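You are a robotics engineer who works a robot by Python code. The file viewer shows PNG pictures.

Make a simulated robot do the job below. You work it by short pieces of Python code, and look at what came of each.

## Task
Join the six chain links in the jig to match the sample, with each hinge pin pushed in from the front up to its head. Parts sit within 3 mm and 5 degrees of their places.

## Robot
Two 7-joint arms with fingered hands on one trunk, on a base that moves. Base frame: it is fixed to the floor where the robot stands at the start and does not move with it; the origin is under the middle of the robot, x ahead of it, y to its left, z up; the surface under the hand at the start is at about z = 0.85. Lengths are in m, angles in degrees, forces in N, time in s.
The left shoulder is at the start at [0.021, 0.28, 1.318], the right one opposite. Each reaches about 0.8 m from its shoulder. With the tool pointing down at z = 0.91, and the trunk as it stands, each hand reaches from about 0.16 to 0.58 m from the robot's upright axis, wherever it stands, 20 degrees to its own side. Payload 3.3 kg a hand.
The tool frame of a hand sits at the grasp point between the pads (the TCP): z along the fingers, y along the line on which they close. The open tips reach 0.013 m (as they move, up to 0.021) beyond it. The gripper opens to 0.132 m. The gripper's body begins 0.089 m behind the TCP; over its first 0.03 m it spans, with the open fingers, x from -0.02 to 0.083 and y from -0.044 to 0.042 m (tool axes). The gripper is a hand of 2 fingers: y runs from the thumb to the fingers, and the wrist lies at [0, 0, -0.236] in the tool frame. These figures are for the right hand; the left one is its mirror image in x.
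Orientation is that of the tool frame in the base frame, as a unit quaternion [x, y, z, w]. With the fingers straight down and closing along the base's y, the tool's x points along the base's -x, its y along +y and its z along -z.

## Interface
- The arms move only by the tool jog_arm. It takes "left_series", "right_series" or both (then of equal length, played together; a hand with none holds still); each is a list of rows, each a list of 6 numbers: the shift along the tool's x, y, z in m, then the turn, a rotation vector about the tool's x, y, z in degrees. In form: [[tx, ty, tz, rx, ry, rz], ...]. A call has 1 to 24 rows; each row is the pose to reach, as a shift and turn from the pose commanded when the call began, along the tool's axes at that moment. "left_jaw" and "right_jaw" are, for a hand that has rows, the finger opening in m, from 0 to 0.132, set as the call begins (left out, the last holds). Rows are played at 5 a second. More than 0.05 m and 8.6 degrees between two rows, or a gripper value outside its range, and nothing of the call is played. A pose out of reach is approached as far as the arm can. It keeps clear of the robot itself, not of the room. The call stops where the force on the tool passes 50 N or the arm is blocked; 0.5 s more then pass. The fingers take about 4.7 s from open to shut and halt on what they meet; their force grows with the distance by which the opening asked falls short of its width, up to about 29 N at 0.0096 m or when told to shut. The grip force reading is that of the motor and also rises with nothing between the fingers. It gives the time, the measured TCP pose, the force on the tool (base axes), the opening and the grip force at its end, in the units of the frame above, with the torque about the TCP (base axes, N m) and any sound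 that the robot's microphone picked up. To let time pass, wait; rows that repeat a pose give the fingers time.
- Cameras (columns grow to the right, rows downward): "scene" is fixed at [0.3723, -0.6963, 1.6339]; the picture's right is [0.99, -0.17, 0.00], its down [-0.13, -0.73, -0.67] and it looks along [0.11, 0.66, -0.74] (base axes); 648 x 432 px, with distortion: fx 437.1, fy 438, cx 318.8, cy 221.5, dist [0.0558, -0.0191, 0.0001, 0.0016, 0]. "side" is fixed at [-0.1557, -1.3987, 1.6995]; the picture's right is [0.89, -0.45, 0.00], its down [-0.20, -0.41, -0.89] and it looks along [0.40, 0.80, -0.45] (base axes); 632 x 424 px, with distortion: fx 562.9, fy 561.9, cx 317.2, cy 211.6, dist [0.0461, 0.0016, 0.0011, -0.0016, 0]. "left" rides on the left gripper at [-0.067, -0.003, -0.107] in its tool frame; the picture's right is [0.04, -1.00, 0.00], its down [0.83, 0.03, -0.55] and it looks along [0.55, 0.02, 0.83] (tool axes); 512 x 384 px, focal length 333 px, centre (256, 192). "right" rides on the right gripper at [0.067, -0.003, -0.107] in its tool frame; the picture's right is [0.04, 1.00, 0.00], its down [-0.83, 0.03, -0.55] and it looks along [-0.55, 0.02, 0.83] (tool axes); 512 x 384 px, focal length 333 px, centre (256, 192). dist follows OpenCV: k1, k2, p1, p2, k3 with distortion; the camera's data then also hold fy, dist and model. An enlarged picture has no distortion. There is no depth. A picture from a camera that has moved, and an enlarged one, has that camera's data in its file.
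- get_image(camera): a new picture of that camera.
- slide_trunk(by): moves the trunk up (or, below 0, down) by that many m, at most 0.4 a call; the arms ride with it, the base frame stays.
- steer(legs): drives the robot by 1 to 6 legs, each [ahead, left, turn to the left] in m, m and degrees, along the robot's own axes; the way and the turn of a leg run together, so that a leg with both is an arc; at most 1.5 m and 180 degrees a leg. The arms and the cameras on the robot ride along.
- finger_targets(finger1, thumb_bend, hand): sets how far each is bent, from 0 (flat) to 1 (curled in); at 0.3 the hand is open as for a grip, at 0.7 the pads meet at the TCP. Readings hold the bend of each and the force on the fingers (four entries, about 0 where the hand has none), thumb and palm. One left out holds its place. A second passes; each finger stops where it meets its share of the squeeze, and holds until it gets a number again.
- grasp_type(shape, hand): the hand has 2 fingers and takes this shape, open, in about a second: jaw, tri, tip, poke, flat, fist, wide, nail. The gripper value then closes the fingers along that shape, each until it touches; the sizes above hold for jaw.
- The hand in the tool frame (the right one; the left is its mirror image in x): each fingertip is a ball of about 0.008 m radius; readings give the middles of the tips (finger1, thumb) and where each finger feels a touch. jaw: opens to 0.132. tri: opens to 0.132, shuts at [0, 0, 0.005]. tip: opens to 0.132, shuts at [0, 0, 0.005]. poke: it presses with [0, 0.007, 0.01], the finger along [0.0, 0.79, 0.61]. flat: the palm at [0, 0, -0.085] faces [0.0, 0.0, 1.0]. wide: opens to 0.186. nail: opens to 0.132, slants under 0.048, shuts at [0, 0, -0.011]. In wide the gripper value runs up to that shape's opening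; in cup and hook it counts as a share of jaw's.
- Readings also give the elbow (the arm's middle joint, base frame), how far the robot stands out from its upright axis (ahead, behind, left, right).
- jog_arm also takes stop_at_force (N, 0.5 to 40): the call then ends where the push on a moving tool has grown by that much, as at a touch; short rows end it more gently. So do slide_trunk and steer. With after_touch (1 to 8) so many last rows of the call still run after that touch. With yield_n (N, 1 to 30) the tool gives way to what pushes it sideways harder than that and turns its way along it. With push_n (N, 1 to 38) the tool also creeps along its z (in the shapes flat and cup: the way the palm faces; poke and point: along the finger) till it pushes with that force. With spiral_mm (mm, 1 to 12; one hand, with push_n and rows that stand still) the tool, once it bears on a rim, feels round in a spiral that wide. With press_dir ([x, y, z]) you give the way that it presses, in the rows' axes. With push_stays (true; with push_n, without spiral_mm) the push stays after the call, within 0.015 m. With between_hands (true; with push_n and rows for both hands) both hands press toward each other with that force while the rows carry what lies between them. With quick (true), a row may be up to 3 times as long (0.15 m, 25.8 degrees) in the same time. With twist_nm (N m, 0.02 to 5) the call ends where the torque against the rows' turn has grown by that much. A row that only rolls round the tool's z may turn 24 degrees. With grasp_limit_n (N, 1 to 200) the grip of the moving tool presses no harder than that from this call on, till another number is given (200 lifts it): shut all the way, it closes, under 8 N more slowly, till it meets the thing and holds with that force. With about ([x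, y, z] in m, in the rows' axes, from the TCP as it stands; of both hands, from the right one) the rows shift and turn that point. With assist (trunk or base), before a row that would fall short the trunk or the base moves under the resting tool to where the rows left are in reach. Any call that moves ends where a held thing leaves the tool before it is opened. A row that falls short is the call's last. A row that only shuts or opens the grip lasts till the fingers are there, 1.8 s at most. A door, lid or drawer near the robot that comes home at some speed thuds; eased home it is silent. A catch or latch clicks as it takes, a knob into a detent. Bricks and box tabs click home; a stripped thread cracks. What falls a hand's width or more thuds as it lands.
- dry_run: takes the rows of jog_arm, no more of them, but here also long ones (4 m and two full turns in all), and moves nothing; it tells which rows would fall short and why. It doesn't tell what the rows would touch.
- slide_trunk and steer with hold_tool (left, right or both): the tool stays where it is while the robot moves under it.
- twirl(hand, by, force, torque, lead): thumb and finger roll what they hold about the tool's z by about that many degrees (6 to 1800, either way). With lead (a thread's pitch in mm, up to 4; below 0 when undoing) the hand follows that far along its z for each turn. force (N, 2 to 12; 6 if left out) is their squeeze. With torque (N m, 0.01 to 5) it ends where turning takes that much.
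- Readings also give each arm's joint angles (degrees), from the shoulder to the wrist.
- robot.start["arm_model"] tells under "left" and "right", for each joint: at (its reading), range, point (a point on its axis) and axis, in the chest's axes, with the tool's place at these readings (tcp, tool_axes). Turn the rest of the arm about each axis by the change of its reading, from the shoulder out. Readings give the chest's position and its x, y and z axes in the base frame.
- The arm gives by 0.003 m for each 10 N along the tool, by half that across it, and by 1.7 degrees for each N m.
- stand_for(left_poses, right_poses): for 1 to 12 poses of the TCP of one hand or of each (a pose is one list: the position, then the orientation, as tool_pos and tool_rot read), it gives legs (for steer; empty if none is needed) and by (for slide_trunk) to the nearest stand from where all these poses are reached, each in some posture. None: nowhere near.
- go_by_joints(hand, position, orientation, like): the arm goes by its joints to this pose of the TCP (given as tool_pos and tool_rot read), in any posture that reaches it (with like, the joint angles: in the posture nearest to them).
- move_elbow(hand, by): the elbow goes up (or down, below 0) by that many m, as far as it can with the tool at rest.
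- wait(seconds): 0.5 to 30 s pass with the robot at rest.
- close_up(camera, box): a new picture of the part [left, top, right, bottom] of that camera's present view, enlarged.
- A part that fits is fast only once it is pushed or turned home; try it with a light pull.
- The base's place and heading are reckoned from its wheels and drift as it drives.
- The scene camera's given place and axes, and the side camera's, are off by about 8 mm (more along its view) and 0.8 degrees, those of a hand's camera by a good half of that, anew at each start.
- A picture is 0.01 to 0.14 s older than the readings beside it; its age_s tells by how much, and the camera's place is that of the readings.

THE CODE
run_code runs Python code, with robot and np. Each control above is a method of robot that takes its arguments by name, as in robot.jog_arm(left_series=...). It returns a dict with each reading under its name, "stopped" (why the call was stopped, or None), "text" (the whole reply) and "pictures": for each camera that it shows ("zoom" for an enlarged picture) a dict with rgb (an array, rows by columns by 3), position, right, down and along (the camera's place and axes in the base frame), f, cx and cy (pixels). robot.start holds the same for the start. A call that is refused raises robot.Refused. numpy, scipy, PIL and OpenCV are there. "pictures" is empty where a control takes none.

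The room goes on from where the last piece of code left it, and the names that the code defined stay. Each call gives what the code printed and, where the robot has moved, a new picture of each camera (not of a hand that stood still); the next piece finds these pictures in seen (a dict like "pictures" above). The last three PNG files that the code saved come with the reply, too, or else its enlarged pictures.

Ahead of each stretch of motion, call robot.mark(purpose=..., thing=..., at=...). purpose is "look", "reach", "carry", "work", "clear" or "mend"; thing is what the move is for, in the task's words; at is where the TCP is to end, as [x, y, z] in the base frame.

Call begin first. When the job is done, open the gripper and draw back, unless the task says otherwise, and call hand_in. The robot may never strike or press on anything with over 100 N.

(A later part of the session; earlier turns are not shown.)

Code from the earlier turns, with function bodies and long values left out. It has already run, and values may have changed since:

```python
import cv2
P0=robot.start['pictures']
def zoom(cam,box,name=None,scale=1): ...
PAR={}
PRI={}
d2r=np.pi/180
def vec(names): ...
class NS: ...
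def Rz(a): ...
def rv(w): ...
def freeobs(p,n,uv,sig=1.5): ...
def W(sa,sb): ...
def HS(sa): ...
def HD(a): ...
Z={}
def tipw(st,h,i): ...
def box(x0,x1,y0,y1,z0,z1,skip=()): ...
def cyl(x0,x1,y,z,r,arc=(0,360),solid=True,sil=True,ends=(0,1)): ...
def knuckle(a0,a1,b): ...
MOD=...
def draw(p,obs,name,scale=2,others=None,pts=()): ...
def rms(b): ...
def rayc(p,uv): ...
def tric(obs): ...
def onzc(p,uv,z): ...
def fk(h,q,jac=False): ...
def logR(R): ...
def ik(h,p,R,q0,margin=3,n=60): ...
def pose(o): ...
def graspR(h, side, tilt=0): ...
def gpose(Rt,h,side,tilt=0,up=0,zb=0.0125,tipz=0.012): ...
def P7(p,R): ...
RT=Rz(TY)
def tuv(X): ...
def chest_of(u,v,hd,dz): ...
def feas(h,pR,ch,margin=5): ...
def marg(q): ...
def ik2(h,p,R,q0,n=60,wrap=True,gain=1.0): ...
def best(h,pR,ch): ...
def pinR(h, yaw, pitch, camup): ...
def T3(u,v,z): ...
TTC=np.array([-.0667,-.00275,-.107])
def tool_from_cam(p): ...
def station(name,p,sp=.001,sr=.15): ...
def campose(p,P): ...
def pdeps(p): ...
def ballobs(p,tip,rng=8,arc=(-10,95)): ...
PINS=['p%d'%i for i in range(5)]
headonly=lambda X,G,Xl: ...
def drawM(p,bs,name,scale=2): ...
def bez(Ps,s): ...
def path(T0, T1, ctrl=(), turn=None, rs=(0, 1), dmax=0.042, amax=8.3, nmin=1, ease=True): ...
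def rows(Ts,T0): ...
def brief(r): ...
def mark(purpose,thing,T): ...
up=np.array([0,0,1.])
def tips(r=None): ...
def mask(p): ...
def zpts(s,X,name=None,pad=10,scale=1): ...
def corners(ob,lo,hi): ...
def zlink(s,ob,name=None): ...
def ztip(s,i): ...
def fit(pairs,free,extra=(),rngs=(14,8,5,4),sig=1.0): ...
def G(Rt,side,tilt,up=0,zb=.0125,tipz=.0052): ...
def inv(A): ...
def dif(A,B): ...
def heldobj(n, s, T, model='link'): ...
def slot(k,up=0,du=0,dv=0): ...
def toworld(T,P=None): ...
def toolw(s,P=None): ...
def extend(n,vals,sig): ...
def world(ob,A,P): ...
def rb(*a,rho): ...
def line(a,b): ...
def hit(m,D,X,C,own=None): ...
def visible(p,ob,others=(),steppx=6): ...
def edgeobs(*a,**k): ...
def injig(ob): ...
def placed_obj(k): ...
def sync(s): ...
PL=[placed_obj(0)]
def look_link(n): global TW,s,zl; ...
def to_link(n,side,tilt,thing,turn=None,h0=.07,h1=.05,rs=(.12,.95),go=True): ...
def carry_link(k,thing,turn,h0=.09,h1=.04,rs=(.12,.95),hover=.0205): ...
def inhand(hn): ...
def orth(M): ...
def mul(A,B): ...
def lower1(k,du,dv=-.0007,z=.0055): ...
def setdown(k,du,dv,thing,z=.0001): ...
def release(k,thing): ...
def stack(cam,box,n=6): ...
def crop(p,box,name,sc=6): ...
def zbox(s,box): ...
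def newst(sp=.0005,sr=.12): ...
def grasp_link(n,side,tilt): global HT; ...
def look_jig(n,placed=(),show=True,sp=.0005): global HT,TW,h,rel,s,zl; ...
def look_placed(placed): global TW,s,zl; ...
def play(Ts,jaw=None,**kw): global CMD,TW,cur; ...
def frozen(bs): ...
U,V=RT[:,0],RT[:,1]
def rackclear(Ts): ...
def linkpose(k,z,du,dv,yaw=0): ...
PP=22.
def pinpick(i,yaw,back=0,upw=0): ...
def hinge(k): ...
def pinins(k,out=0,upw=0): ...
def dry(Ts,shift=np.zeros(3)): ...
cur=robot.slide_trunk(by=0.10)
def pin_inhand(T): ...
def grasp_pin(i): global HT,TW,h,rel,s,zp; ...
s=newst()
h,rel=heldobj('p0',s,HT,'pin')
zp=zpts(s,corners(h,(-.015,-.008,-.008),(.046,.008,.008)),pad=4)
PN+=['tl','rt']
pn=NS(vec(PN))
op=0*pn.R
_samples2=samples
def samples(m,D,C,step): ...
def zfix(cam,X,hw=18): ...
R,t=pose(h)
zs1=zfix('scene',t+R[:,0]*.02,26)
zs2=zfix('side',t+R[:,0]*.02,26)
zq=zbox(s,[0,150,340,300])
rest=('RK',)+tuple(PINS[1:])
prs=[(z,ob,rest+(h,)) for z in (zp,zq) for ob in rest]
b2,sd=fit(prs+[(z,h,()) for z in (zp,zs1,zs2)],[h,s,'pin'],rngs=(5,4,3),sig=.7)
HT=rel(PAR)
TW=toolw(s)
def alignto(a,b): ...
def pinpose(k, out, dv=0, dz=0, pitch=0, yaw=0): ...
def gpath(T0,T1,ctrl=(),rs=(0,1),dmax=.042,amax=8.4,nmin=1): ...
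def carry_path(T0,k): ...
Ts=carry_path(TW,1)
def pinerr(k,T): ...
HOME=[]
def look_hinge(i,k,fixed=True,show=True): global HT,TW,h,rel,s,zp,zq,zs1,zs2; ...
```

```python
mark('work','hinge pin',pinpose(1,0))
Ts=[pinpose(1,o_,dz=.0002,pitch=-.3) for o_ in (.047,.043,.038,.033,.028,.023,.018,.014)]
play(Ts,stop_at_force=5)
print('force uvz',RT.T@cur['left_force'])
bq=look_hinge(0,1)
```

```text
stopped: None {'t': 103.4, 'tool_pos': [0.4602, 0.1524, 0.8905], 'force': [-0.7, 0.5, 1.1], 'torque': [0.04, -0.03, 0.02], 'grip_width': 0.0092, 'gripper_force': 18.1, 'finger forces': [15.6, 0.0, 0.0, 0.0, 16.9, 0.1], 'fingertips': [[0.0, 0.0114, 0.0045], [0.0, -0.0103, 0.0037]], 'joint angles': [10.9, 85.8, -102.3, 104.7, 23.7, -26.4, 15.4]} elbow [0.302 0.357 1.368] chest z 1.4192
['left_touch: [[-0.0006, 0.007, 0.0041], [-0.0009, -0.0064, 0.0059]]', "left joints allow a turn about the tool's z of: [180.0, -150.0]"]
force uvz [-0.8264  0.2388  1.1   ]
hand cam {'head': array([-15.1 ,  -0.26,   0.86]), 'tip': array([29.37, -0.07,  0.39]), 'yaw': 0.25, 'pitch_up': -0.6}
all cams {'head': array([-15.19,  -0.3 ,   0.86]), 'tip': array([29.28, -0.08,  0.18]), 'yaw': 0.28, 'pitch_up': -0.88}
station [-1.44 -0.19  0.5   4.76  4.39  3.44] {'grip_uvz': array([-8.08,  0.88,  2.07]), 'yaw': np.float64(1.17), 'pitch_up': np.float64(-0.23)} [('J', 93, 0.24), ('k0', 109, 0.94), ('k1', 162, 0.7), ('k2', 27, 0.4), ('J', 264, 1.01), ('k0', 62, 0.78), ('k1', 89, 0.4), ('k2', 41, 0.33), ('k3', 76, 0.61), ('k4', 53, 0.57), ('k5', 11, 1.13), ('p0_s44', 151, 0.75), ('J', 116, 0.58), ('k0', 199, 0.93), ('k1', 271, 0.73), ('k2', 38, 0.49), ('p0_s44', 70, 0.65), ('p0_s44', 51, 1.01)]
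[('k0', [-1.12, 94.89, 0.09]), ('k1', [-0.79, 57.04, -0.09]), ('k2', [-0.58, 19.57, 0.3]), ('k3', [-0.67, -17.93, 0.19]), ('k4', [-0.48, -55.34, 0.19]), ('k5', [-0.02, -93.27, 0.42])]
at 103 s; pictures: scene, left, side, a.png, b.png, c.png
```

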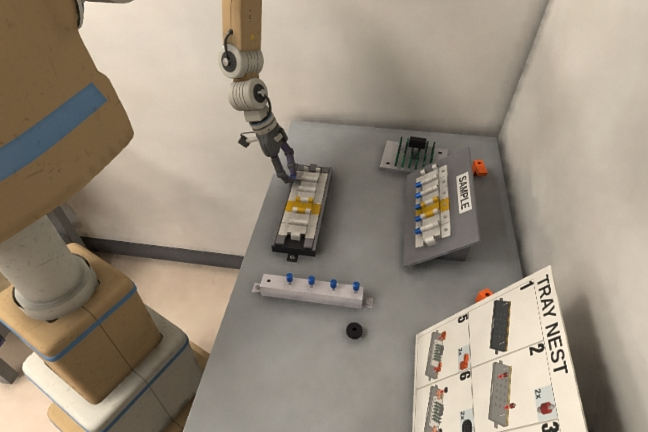

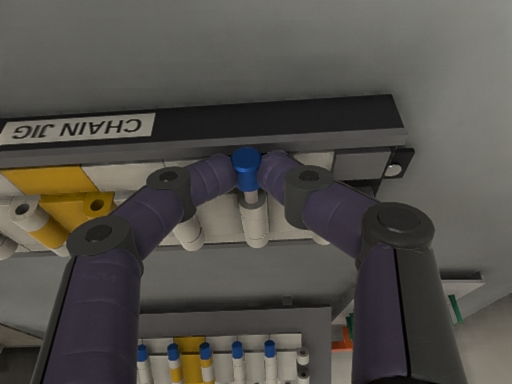

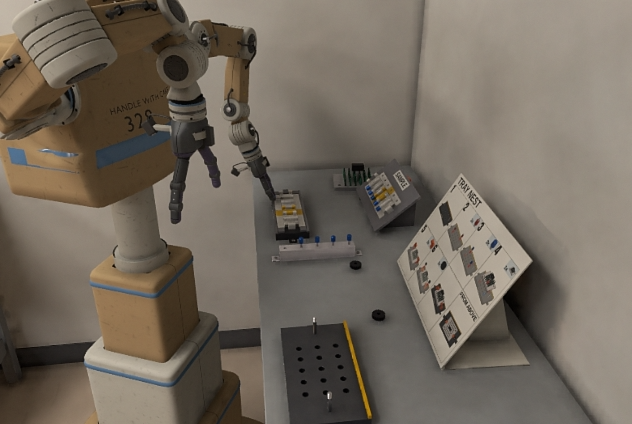

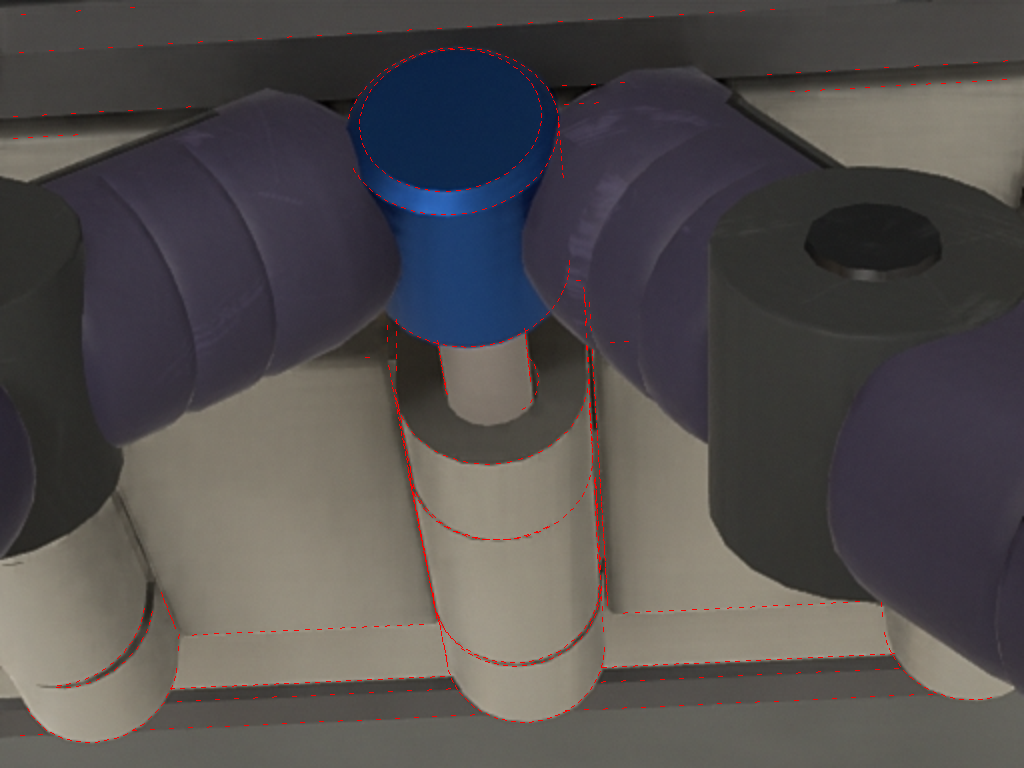

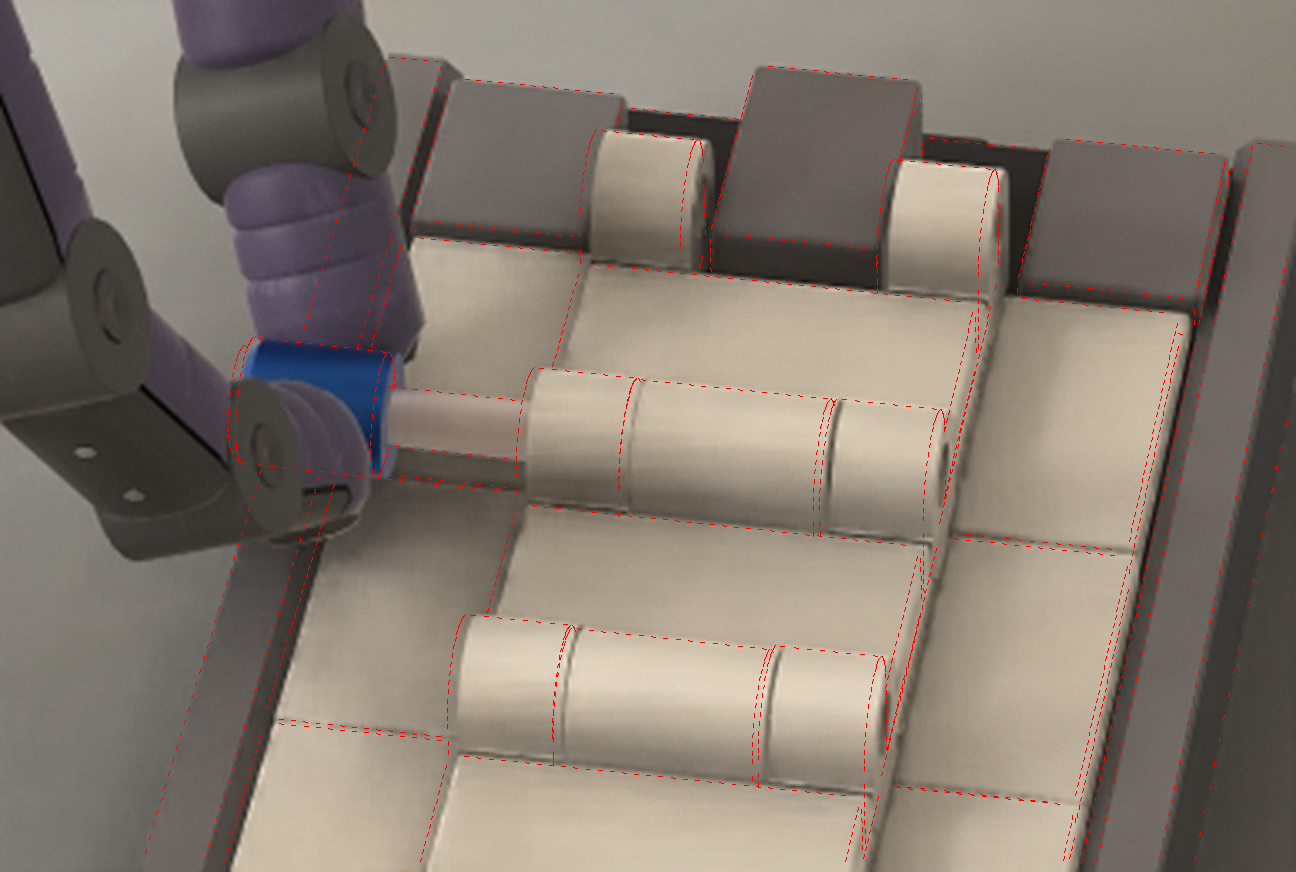

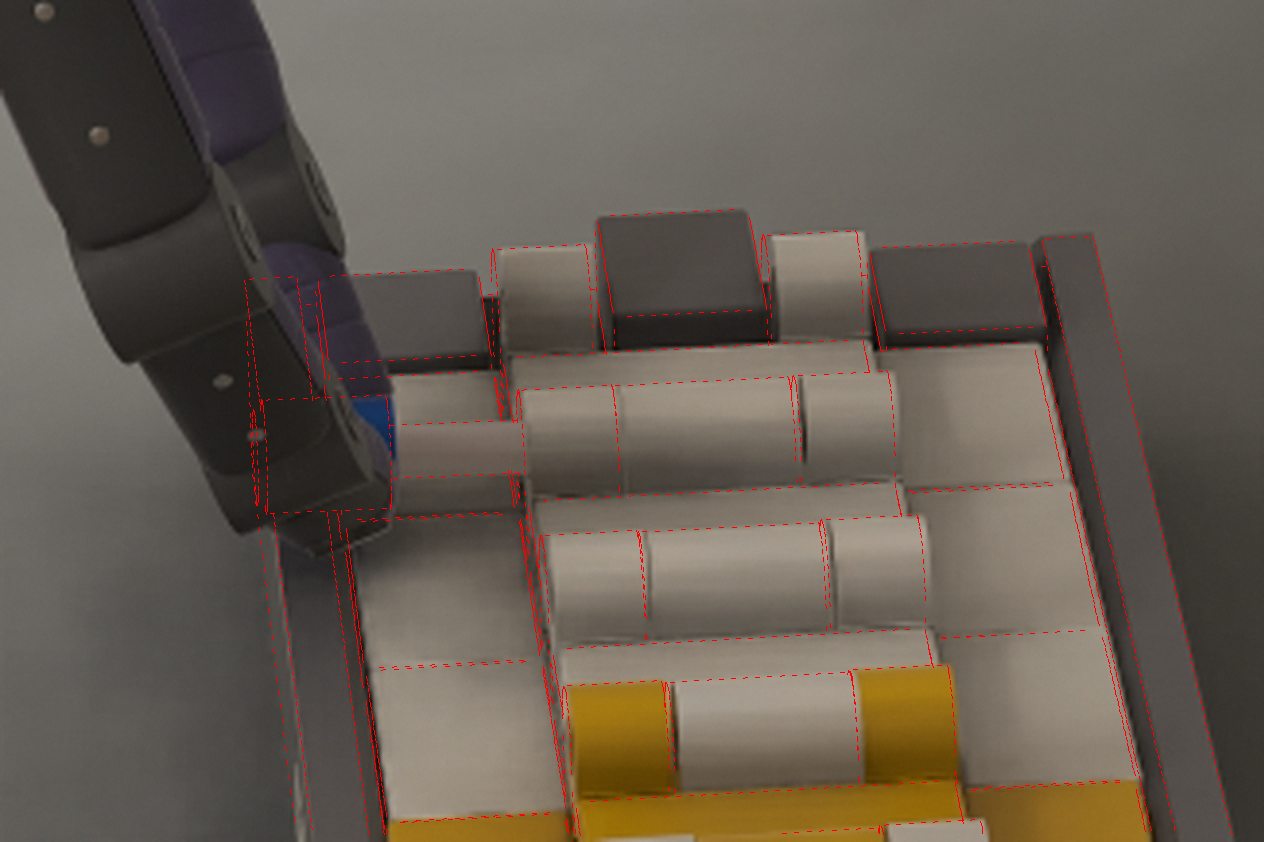

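```python
T0=TW
Ts=[(T0[0],T0[1]+U*d+V*.0002) for d in (.003,.006,.009,.012,.0145,.0165,.018)]
play(Ts,stop_at_force=8)
print('force uvz',RT.T@cur['left_force'])
def fmask(p,s): p['balls']=Z[s]['balls'];return p
def look_hinge(i,k,show=True):
    global s,h,rel,HT,TW,zp,zq,zs1,zs2
    s=newst(sp=.001,sr=.15);h,rel=heldobj('p%d'%i,s,HT,'pin');PRI[h]=(np.zeros(6),np.array([.0004]*3+[1e-4,.02,.02]))
    zp=zbox(s,[195,140,315,255]);zq=zbox(s,[130,185,390,340]);zr=zbox(s,[0,80,512,330])
    ks=[n for n in PL if abs(int(n[1])-k+.5)<2];al=(h,'J')+tuple(PL)+tuple(HOME)
    R,t=pose(h);zs1=fmask(zfix('scene',t+R[:,0]*.03,26),s);zs2=fmask(zfix('side',t+R[:,0]*.03,22),s)
    for ob in PL: PRI[ob]=(PAR[ob].copy(),np.array([.0006,.0006,.005]))
    fx=[(z,ob,al) for z in (zs1,zs2) for ob in PL];fit(fx,PL,rngs=(6,4))
    fit([(zp,h,al)],[h],rngs=(10,5))
    prs=[(z,ob,al) for z in (zq,zr) for ob in ['J']+PL]
    fit(prs,[s],rngs=(12,8,5))
    prs+=[(zp,ob,al) for ob in [h]+ks]+fx+[(z,h,al) for z in (zs1,zs2)]
    b2,sd=fit(prs,[s,h]+PL,rngs=(4,3),sig=.7);print('pin',pinerr(k,pose(h)))
    HT=rel(PAR);TW=toolw(s)
    print('station',((PAR[s]-PRI[s][0])*1000).round(2),pin_inhand(HT),'fit',[(b['p']['cam'][:2],b['name'][1],rms(b)) for b in b2 if len(b['M'])>100])
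    print([(ob,injig(ob)[[0,1,5]].tolist()) for ob in PL])
    if show: draw(zp,al,'a.png');draw(zs1,al,'b.png');draw(zs2,al,'c.png')
    return b2
bq=look_hinge(0,1)
```

```text
stopped: None {'t': 105.1, 'tool_pos': [0.4746, 0.1466, 0.8913], 'force': [-3.8, 1.7, -0.1], 'torque': [0.03, 0.06, 0.03], 'grip_width': 0.0092, 'gripper_force': 18.5, 'finger forces': [15.5, 0.0, 0.0, 0.0, 19.4, 0.0], 'fingertips': [[0.0, 0.0114, 0.0045], [0.0, -0.0103, 0.0037]], 'joint angles': [13.0, 86.2, -100.2, 103.7, 18.6, -25.5, 17.2]} elbow [0.298 0.358 1.373] chest z 1.4192
['left_touch: [[0.0009, 0.0072, 0.0056], [0.0015, -0.0069, 0.0071]]', "left joints allow a turn about the tool's z of: [190.0, -150.0]"]
force uvz [-4.1491  0.3396 -0.1   ]
pin {'head': array([-0.04, -0.43,  0.62]), 'tip': array([44.43, -0.28, -0.13]), 'yaw': 0.2, 'pitch_up': -0.96}
station [-1.79  0.33 -0.13  0.81  0.76 -0.72] {'grip_uvz': array([-8.19,  0.89,  2.18]), 'yaw': np.float64(1.14), 'pitch_up': np.float64(-0.25)} fit [('le', 'k0', 1.2), ('le', 'k1', 0.7), ('le', 'J', 0.94), ('le', 'p0_s45', 0.79), ('le', 'k0', 1.0), ('le', 'k1', 0.64), ('sc', 'k0', 1.33), ('sc', 'k1', 1.22), ('sc', 'k2', 1.14), ('si', 'k0', 0.79), ('si', 'k1', 1.15), ('si', 'k2', 1.0), ('si', 'k3', 0.78)]
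[('k0', [0.4, 95.02, -0.26]), ('k1', [0.41, 57.14, 0.03]), ('k2', [0.09, 19.53, 0.08]), ('k3', [-0.39, -17.98, 0.1]), ('k4', [-0.14, -55.52, 0.12]), ('k5', [0.06, -93.34, 0.4])]
at 105 s; pictures: scene, left, side, a.png, b.png, c.png
```

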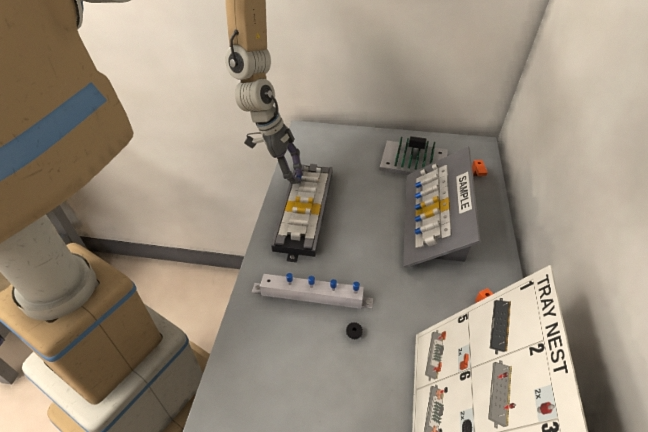

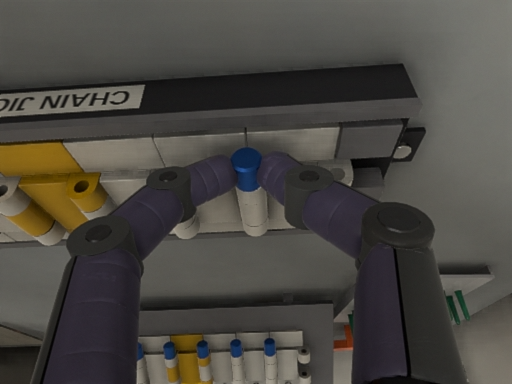

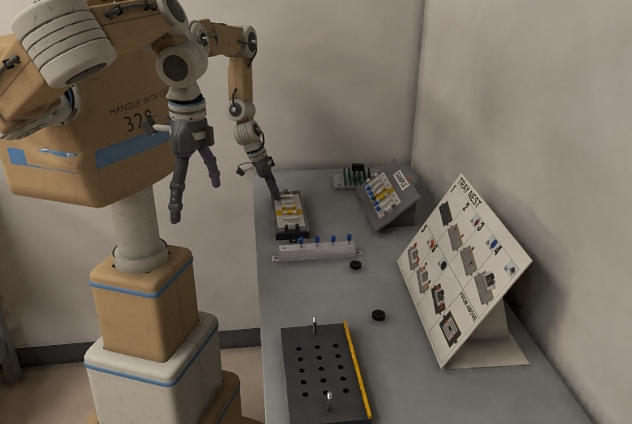

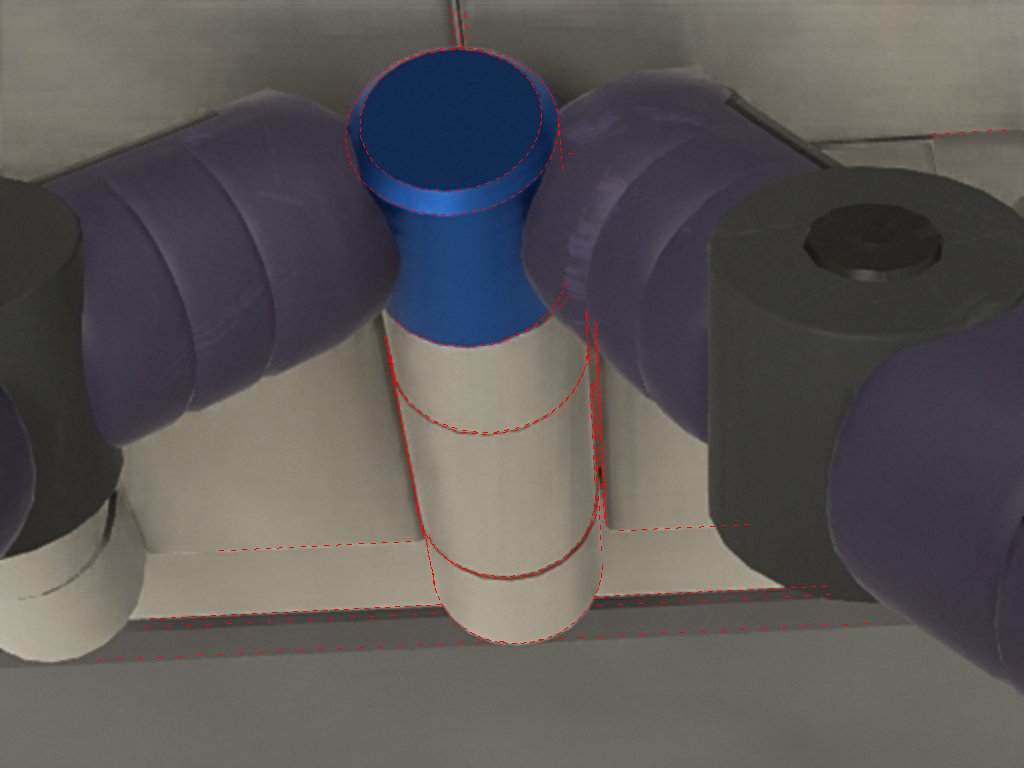

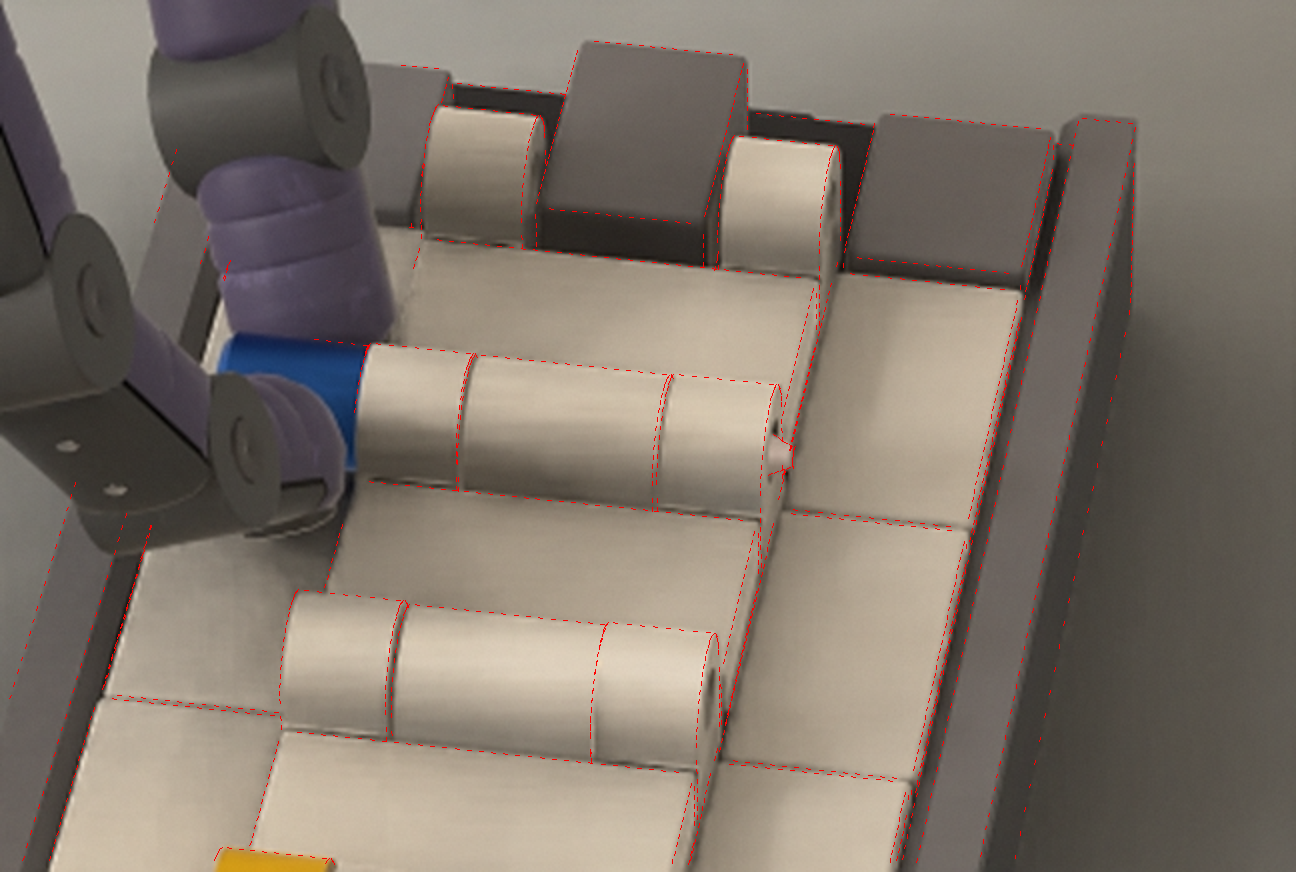

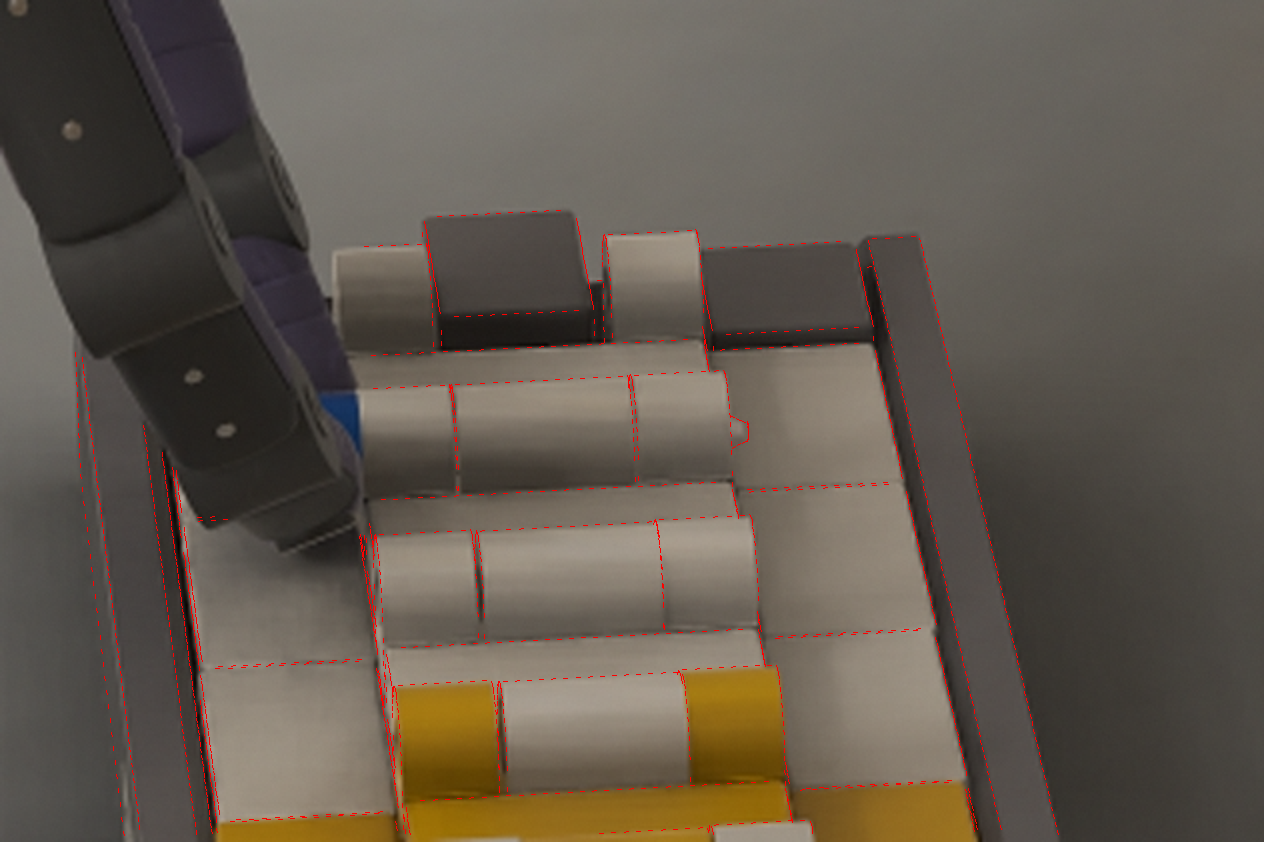

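```python
T0=TW
play([(T0[0],T0[1]+U*d) for d in (.001,.002,.002,.002)],stop_at_force=9)
print('force uvz',RT.T@cur['left_force'])
bq=look_hinge(0,1)
```

```text
stopped: None {'t': 106.1, 'tool_pos': [0.4748, 0.1469, 0.8909], 'force': [-7.3, 1.8, 0.9], 'torque': [0.03, 0.04, 0.09], 'grip_width': 0.0093, 'gripper_force': 17.8, 'finger forces': [16.4, 0.0, 0.1, 0.0, 23.5, 0.1], 'fingertips': [[0.0, 0.0114, 0.0045], [0.0, -0.0103, 0.0037]], 'joint angles': [13.3, 86.2, -100.0, 103.4, 17.7, -25.1, 17.6]} elbow [0.301 0.361 1.372] chest z 1.4185
['left_mean force: [-7.88, 2.51, 0.39]', 'left_touch: [[0.0004, 0.0069, 0.0051], [0.0008, -0.0077, 0.0085]]', "left joints allow a turn about the tool's z of: [190.0, -150.0]"]
force uvz [-7.4831 -0.73    0.9   ]
pin {'head': array([ 0.03, -0.3 ,  0.54]), 'tip': array([44.5 , -0.03, -0.07]), 'yaw': 0.35, 'pitch_up': -0.79}
station [-1.67  0.85 -0.09  3.41  5.03  0.93] {'grip_uvz': array([-8.2 ,  1.01,  2.1 ]), 'yaw': np.float64(1.24), 'pitch_up': np.float64(0.25)} fit [('le', 'k0', 0.89), ('le', 'k1', 0.71), ('le', 'J', 0.97), ('le', 'p0_s46', 0.85), ('le', 'k0', 0.89), ('le', 'k1', 0.67), ('sc', 'k0', 1.31), ('sc', 'k1', 1.21), ('sc', 'k2', 1.11), ('si', 'k0', 0.97), ('si', 'k1', 1.16), ('si', 'k2', 1.07), ('si', 'k3', 0.78)]
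[('k0', [0.44, 95.04, -0.29]), ('k1', [0.42, 57.13, -0.04]), ('k2', [0.1, 19.52, 0.03]), ('k3', [-0.4, -18.02, 0.1]), ('k4', [-0.15, -55.62, 0.11]), ('k5', [0.06, -93.34, 0.4])]
at 106 s; pictures: scene, side, a.png, b.png, c.png
```

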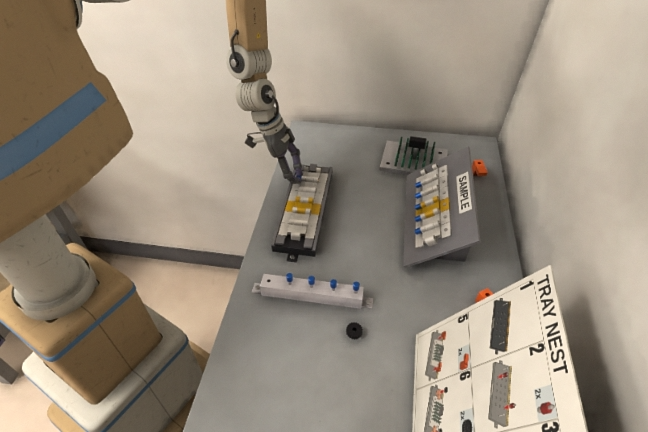

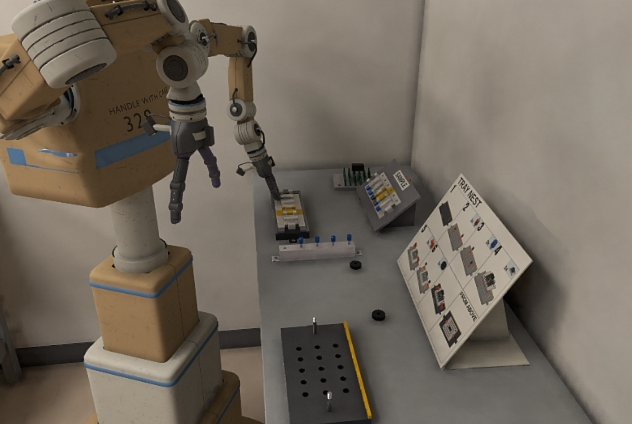

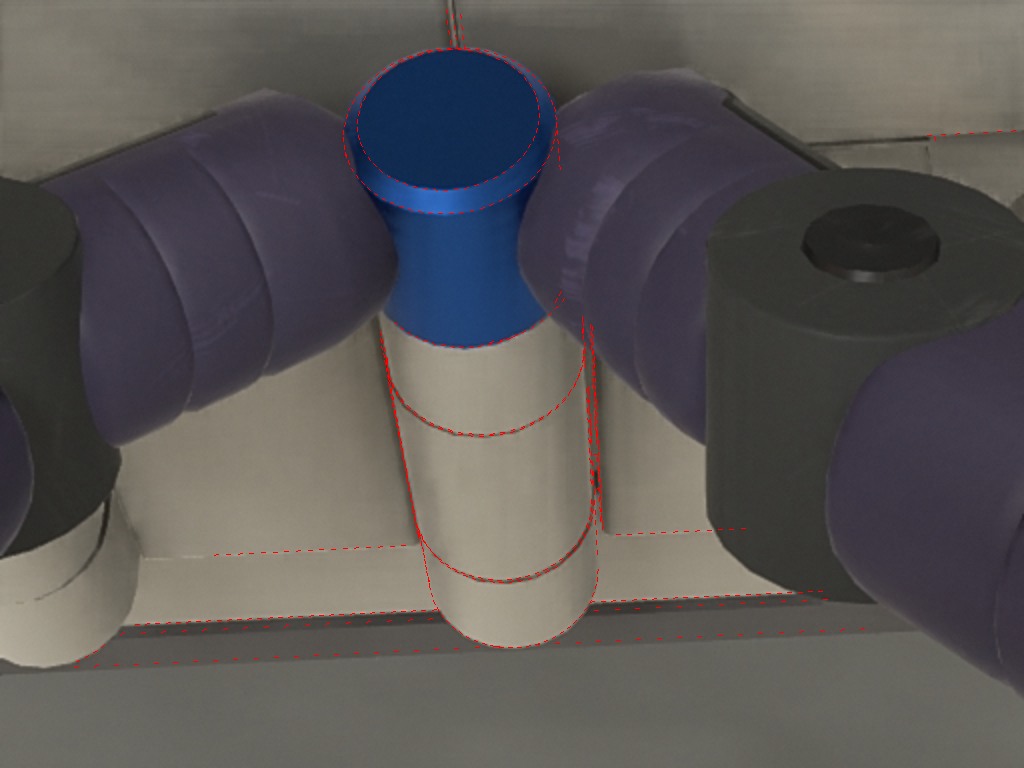

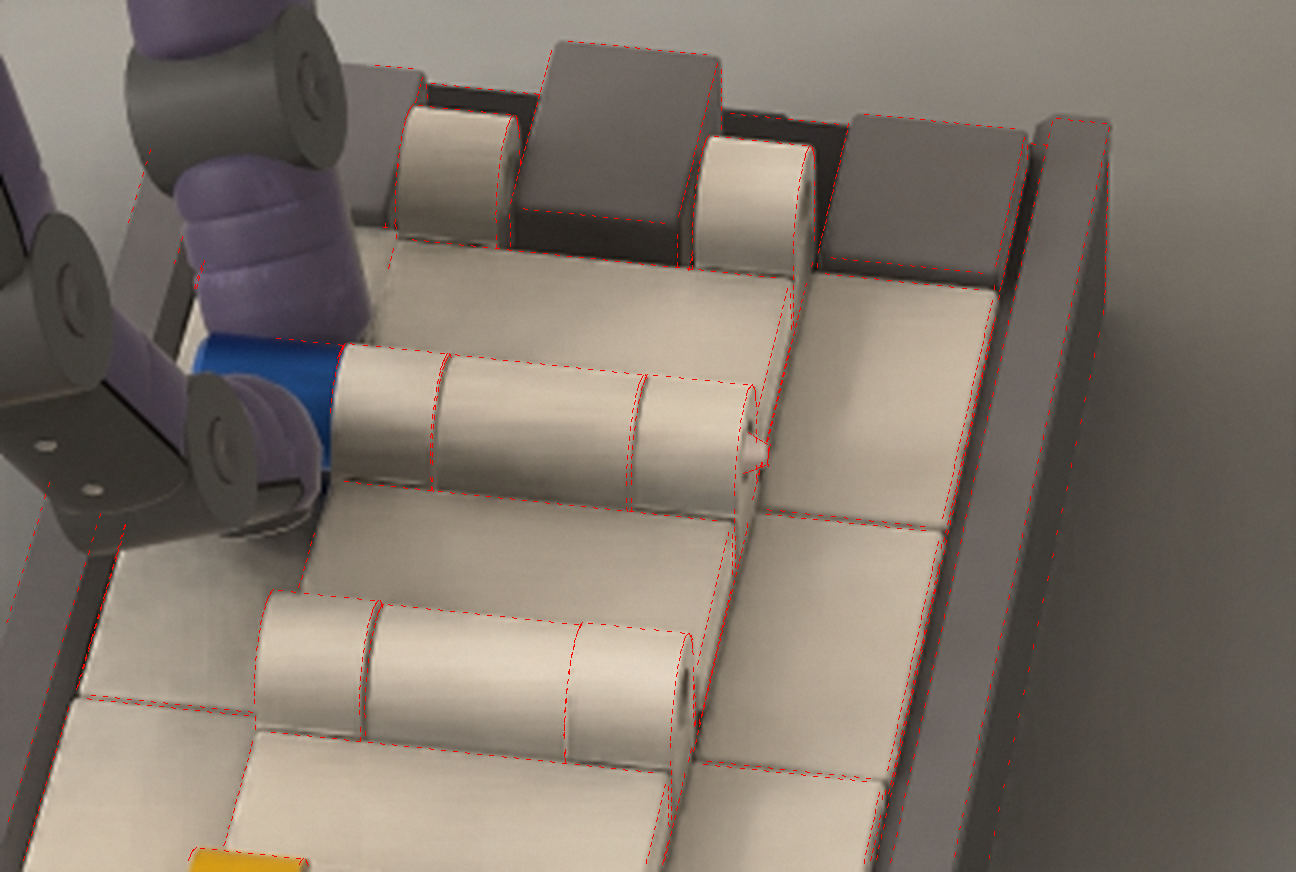

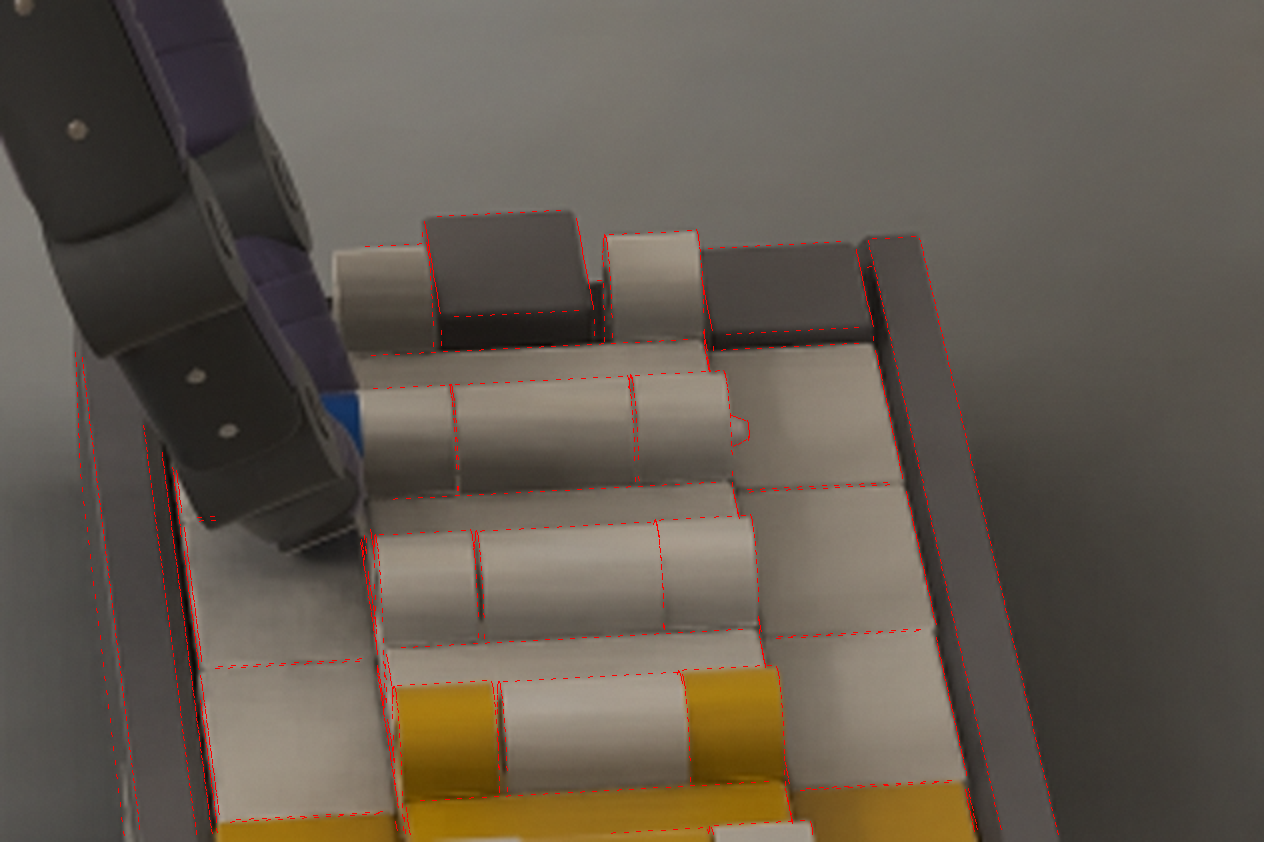

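```python
T0=TW
play([(T0[0],T0[1]-U*d) for d in (.003,.005,.0064,.0064,.0064)])
print('force uvz',RT.T@cur['left_force'])
TW=(TW[0],TW[1]+U*.0044)
bq=look_hinge(0,1)
```

```text
stopped: None {'t': 107.2, 'tool_pos': [0.4744, 0.147, 0.8912], 'force': [-0.4, -0.5, -0.8], 'torque': [0.01, 0.04, 0.02], 'grip_width': 0.0092, 'gripper_force': 17.8, 'finger forces': [15.7, 0.0, 0.0, 0.0, 15.4, 0.1], 'fingertips': [[0.0, 0.0114, 0.0045], [0.0, -0.0103, 0.0037]], 'joint angles': [12.5, 86.2, -100.4, 103.7, 19.6, -25.5, 16.9]} elbow [0.302 0.357 1.371] chest z 1.4192
['left_mean force: [-0.06, 0.27, -0.51]', 'left_touch: [[-0.0002, 0.0079, 0.0051], [-0.0003, -0.0051, 0.0051]]', "left joints allow a turn about the tool's z of: [190.0, -150.0]"]
force uvz [-0.211  -0.6046 -0.8   ]
pin {'head': array([-0.08, -0.12,  0.77]), 'tip': array([44.39,  0.03, -0.06]), 'yaw': 0.19, 'pitch_up': -1.07}
station [ 1.62 -0.44  0.33 -4.51 -6.52 -0.04] {'grip_uvz': array([-8.29,  0.99,  2.27]), 'yaw': np.float64(1.08), 'pitch_up': np.float64(-0.46)} fit [('le', 'k1', 0.63), ('le', 'J', 1.05), ('le', 'k1', 0.57), ('le', 'p0_s47', 0.78), ('le', 'k0', 1.26), ('le', 'k1', 0.73), ('sc', 'k0', 1.18), ('sc', 'k1', 0.98), ('sc', 'k2', 0.91), ('si', 'k0', 0.83), ('si', 'k1', 1.07), ('si', 'k2', 0.78), ('si', 'k3', 0.86)]
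[('k0', [0.45, 95.11, -0.2]), ('k1', [0.41, 57.14, 0.18]), ('k2', [0.14, 19.53, 0.1]), ('k3', [-0.29, -17.85, 0.17]), ('k4', [-0.04, -55.42, 0.18]), ('k5', [0.08, -93.41, 0.39])]
at 107 s; pictures: scene, side, a.png, b.png, c.png
```

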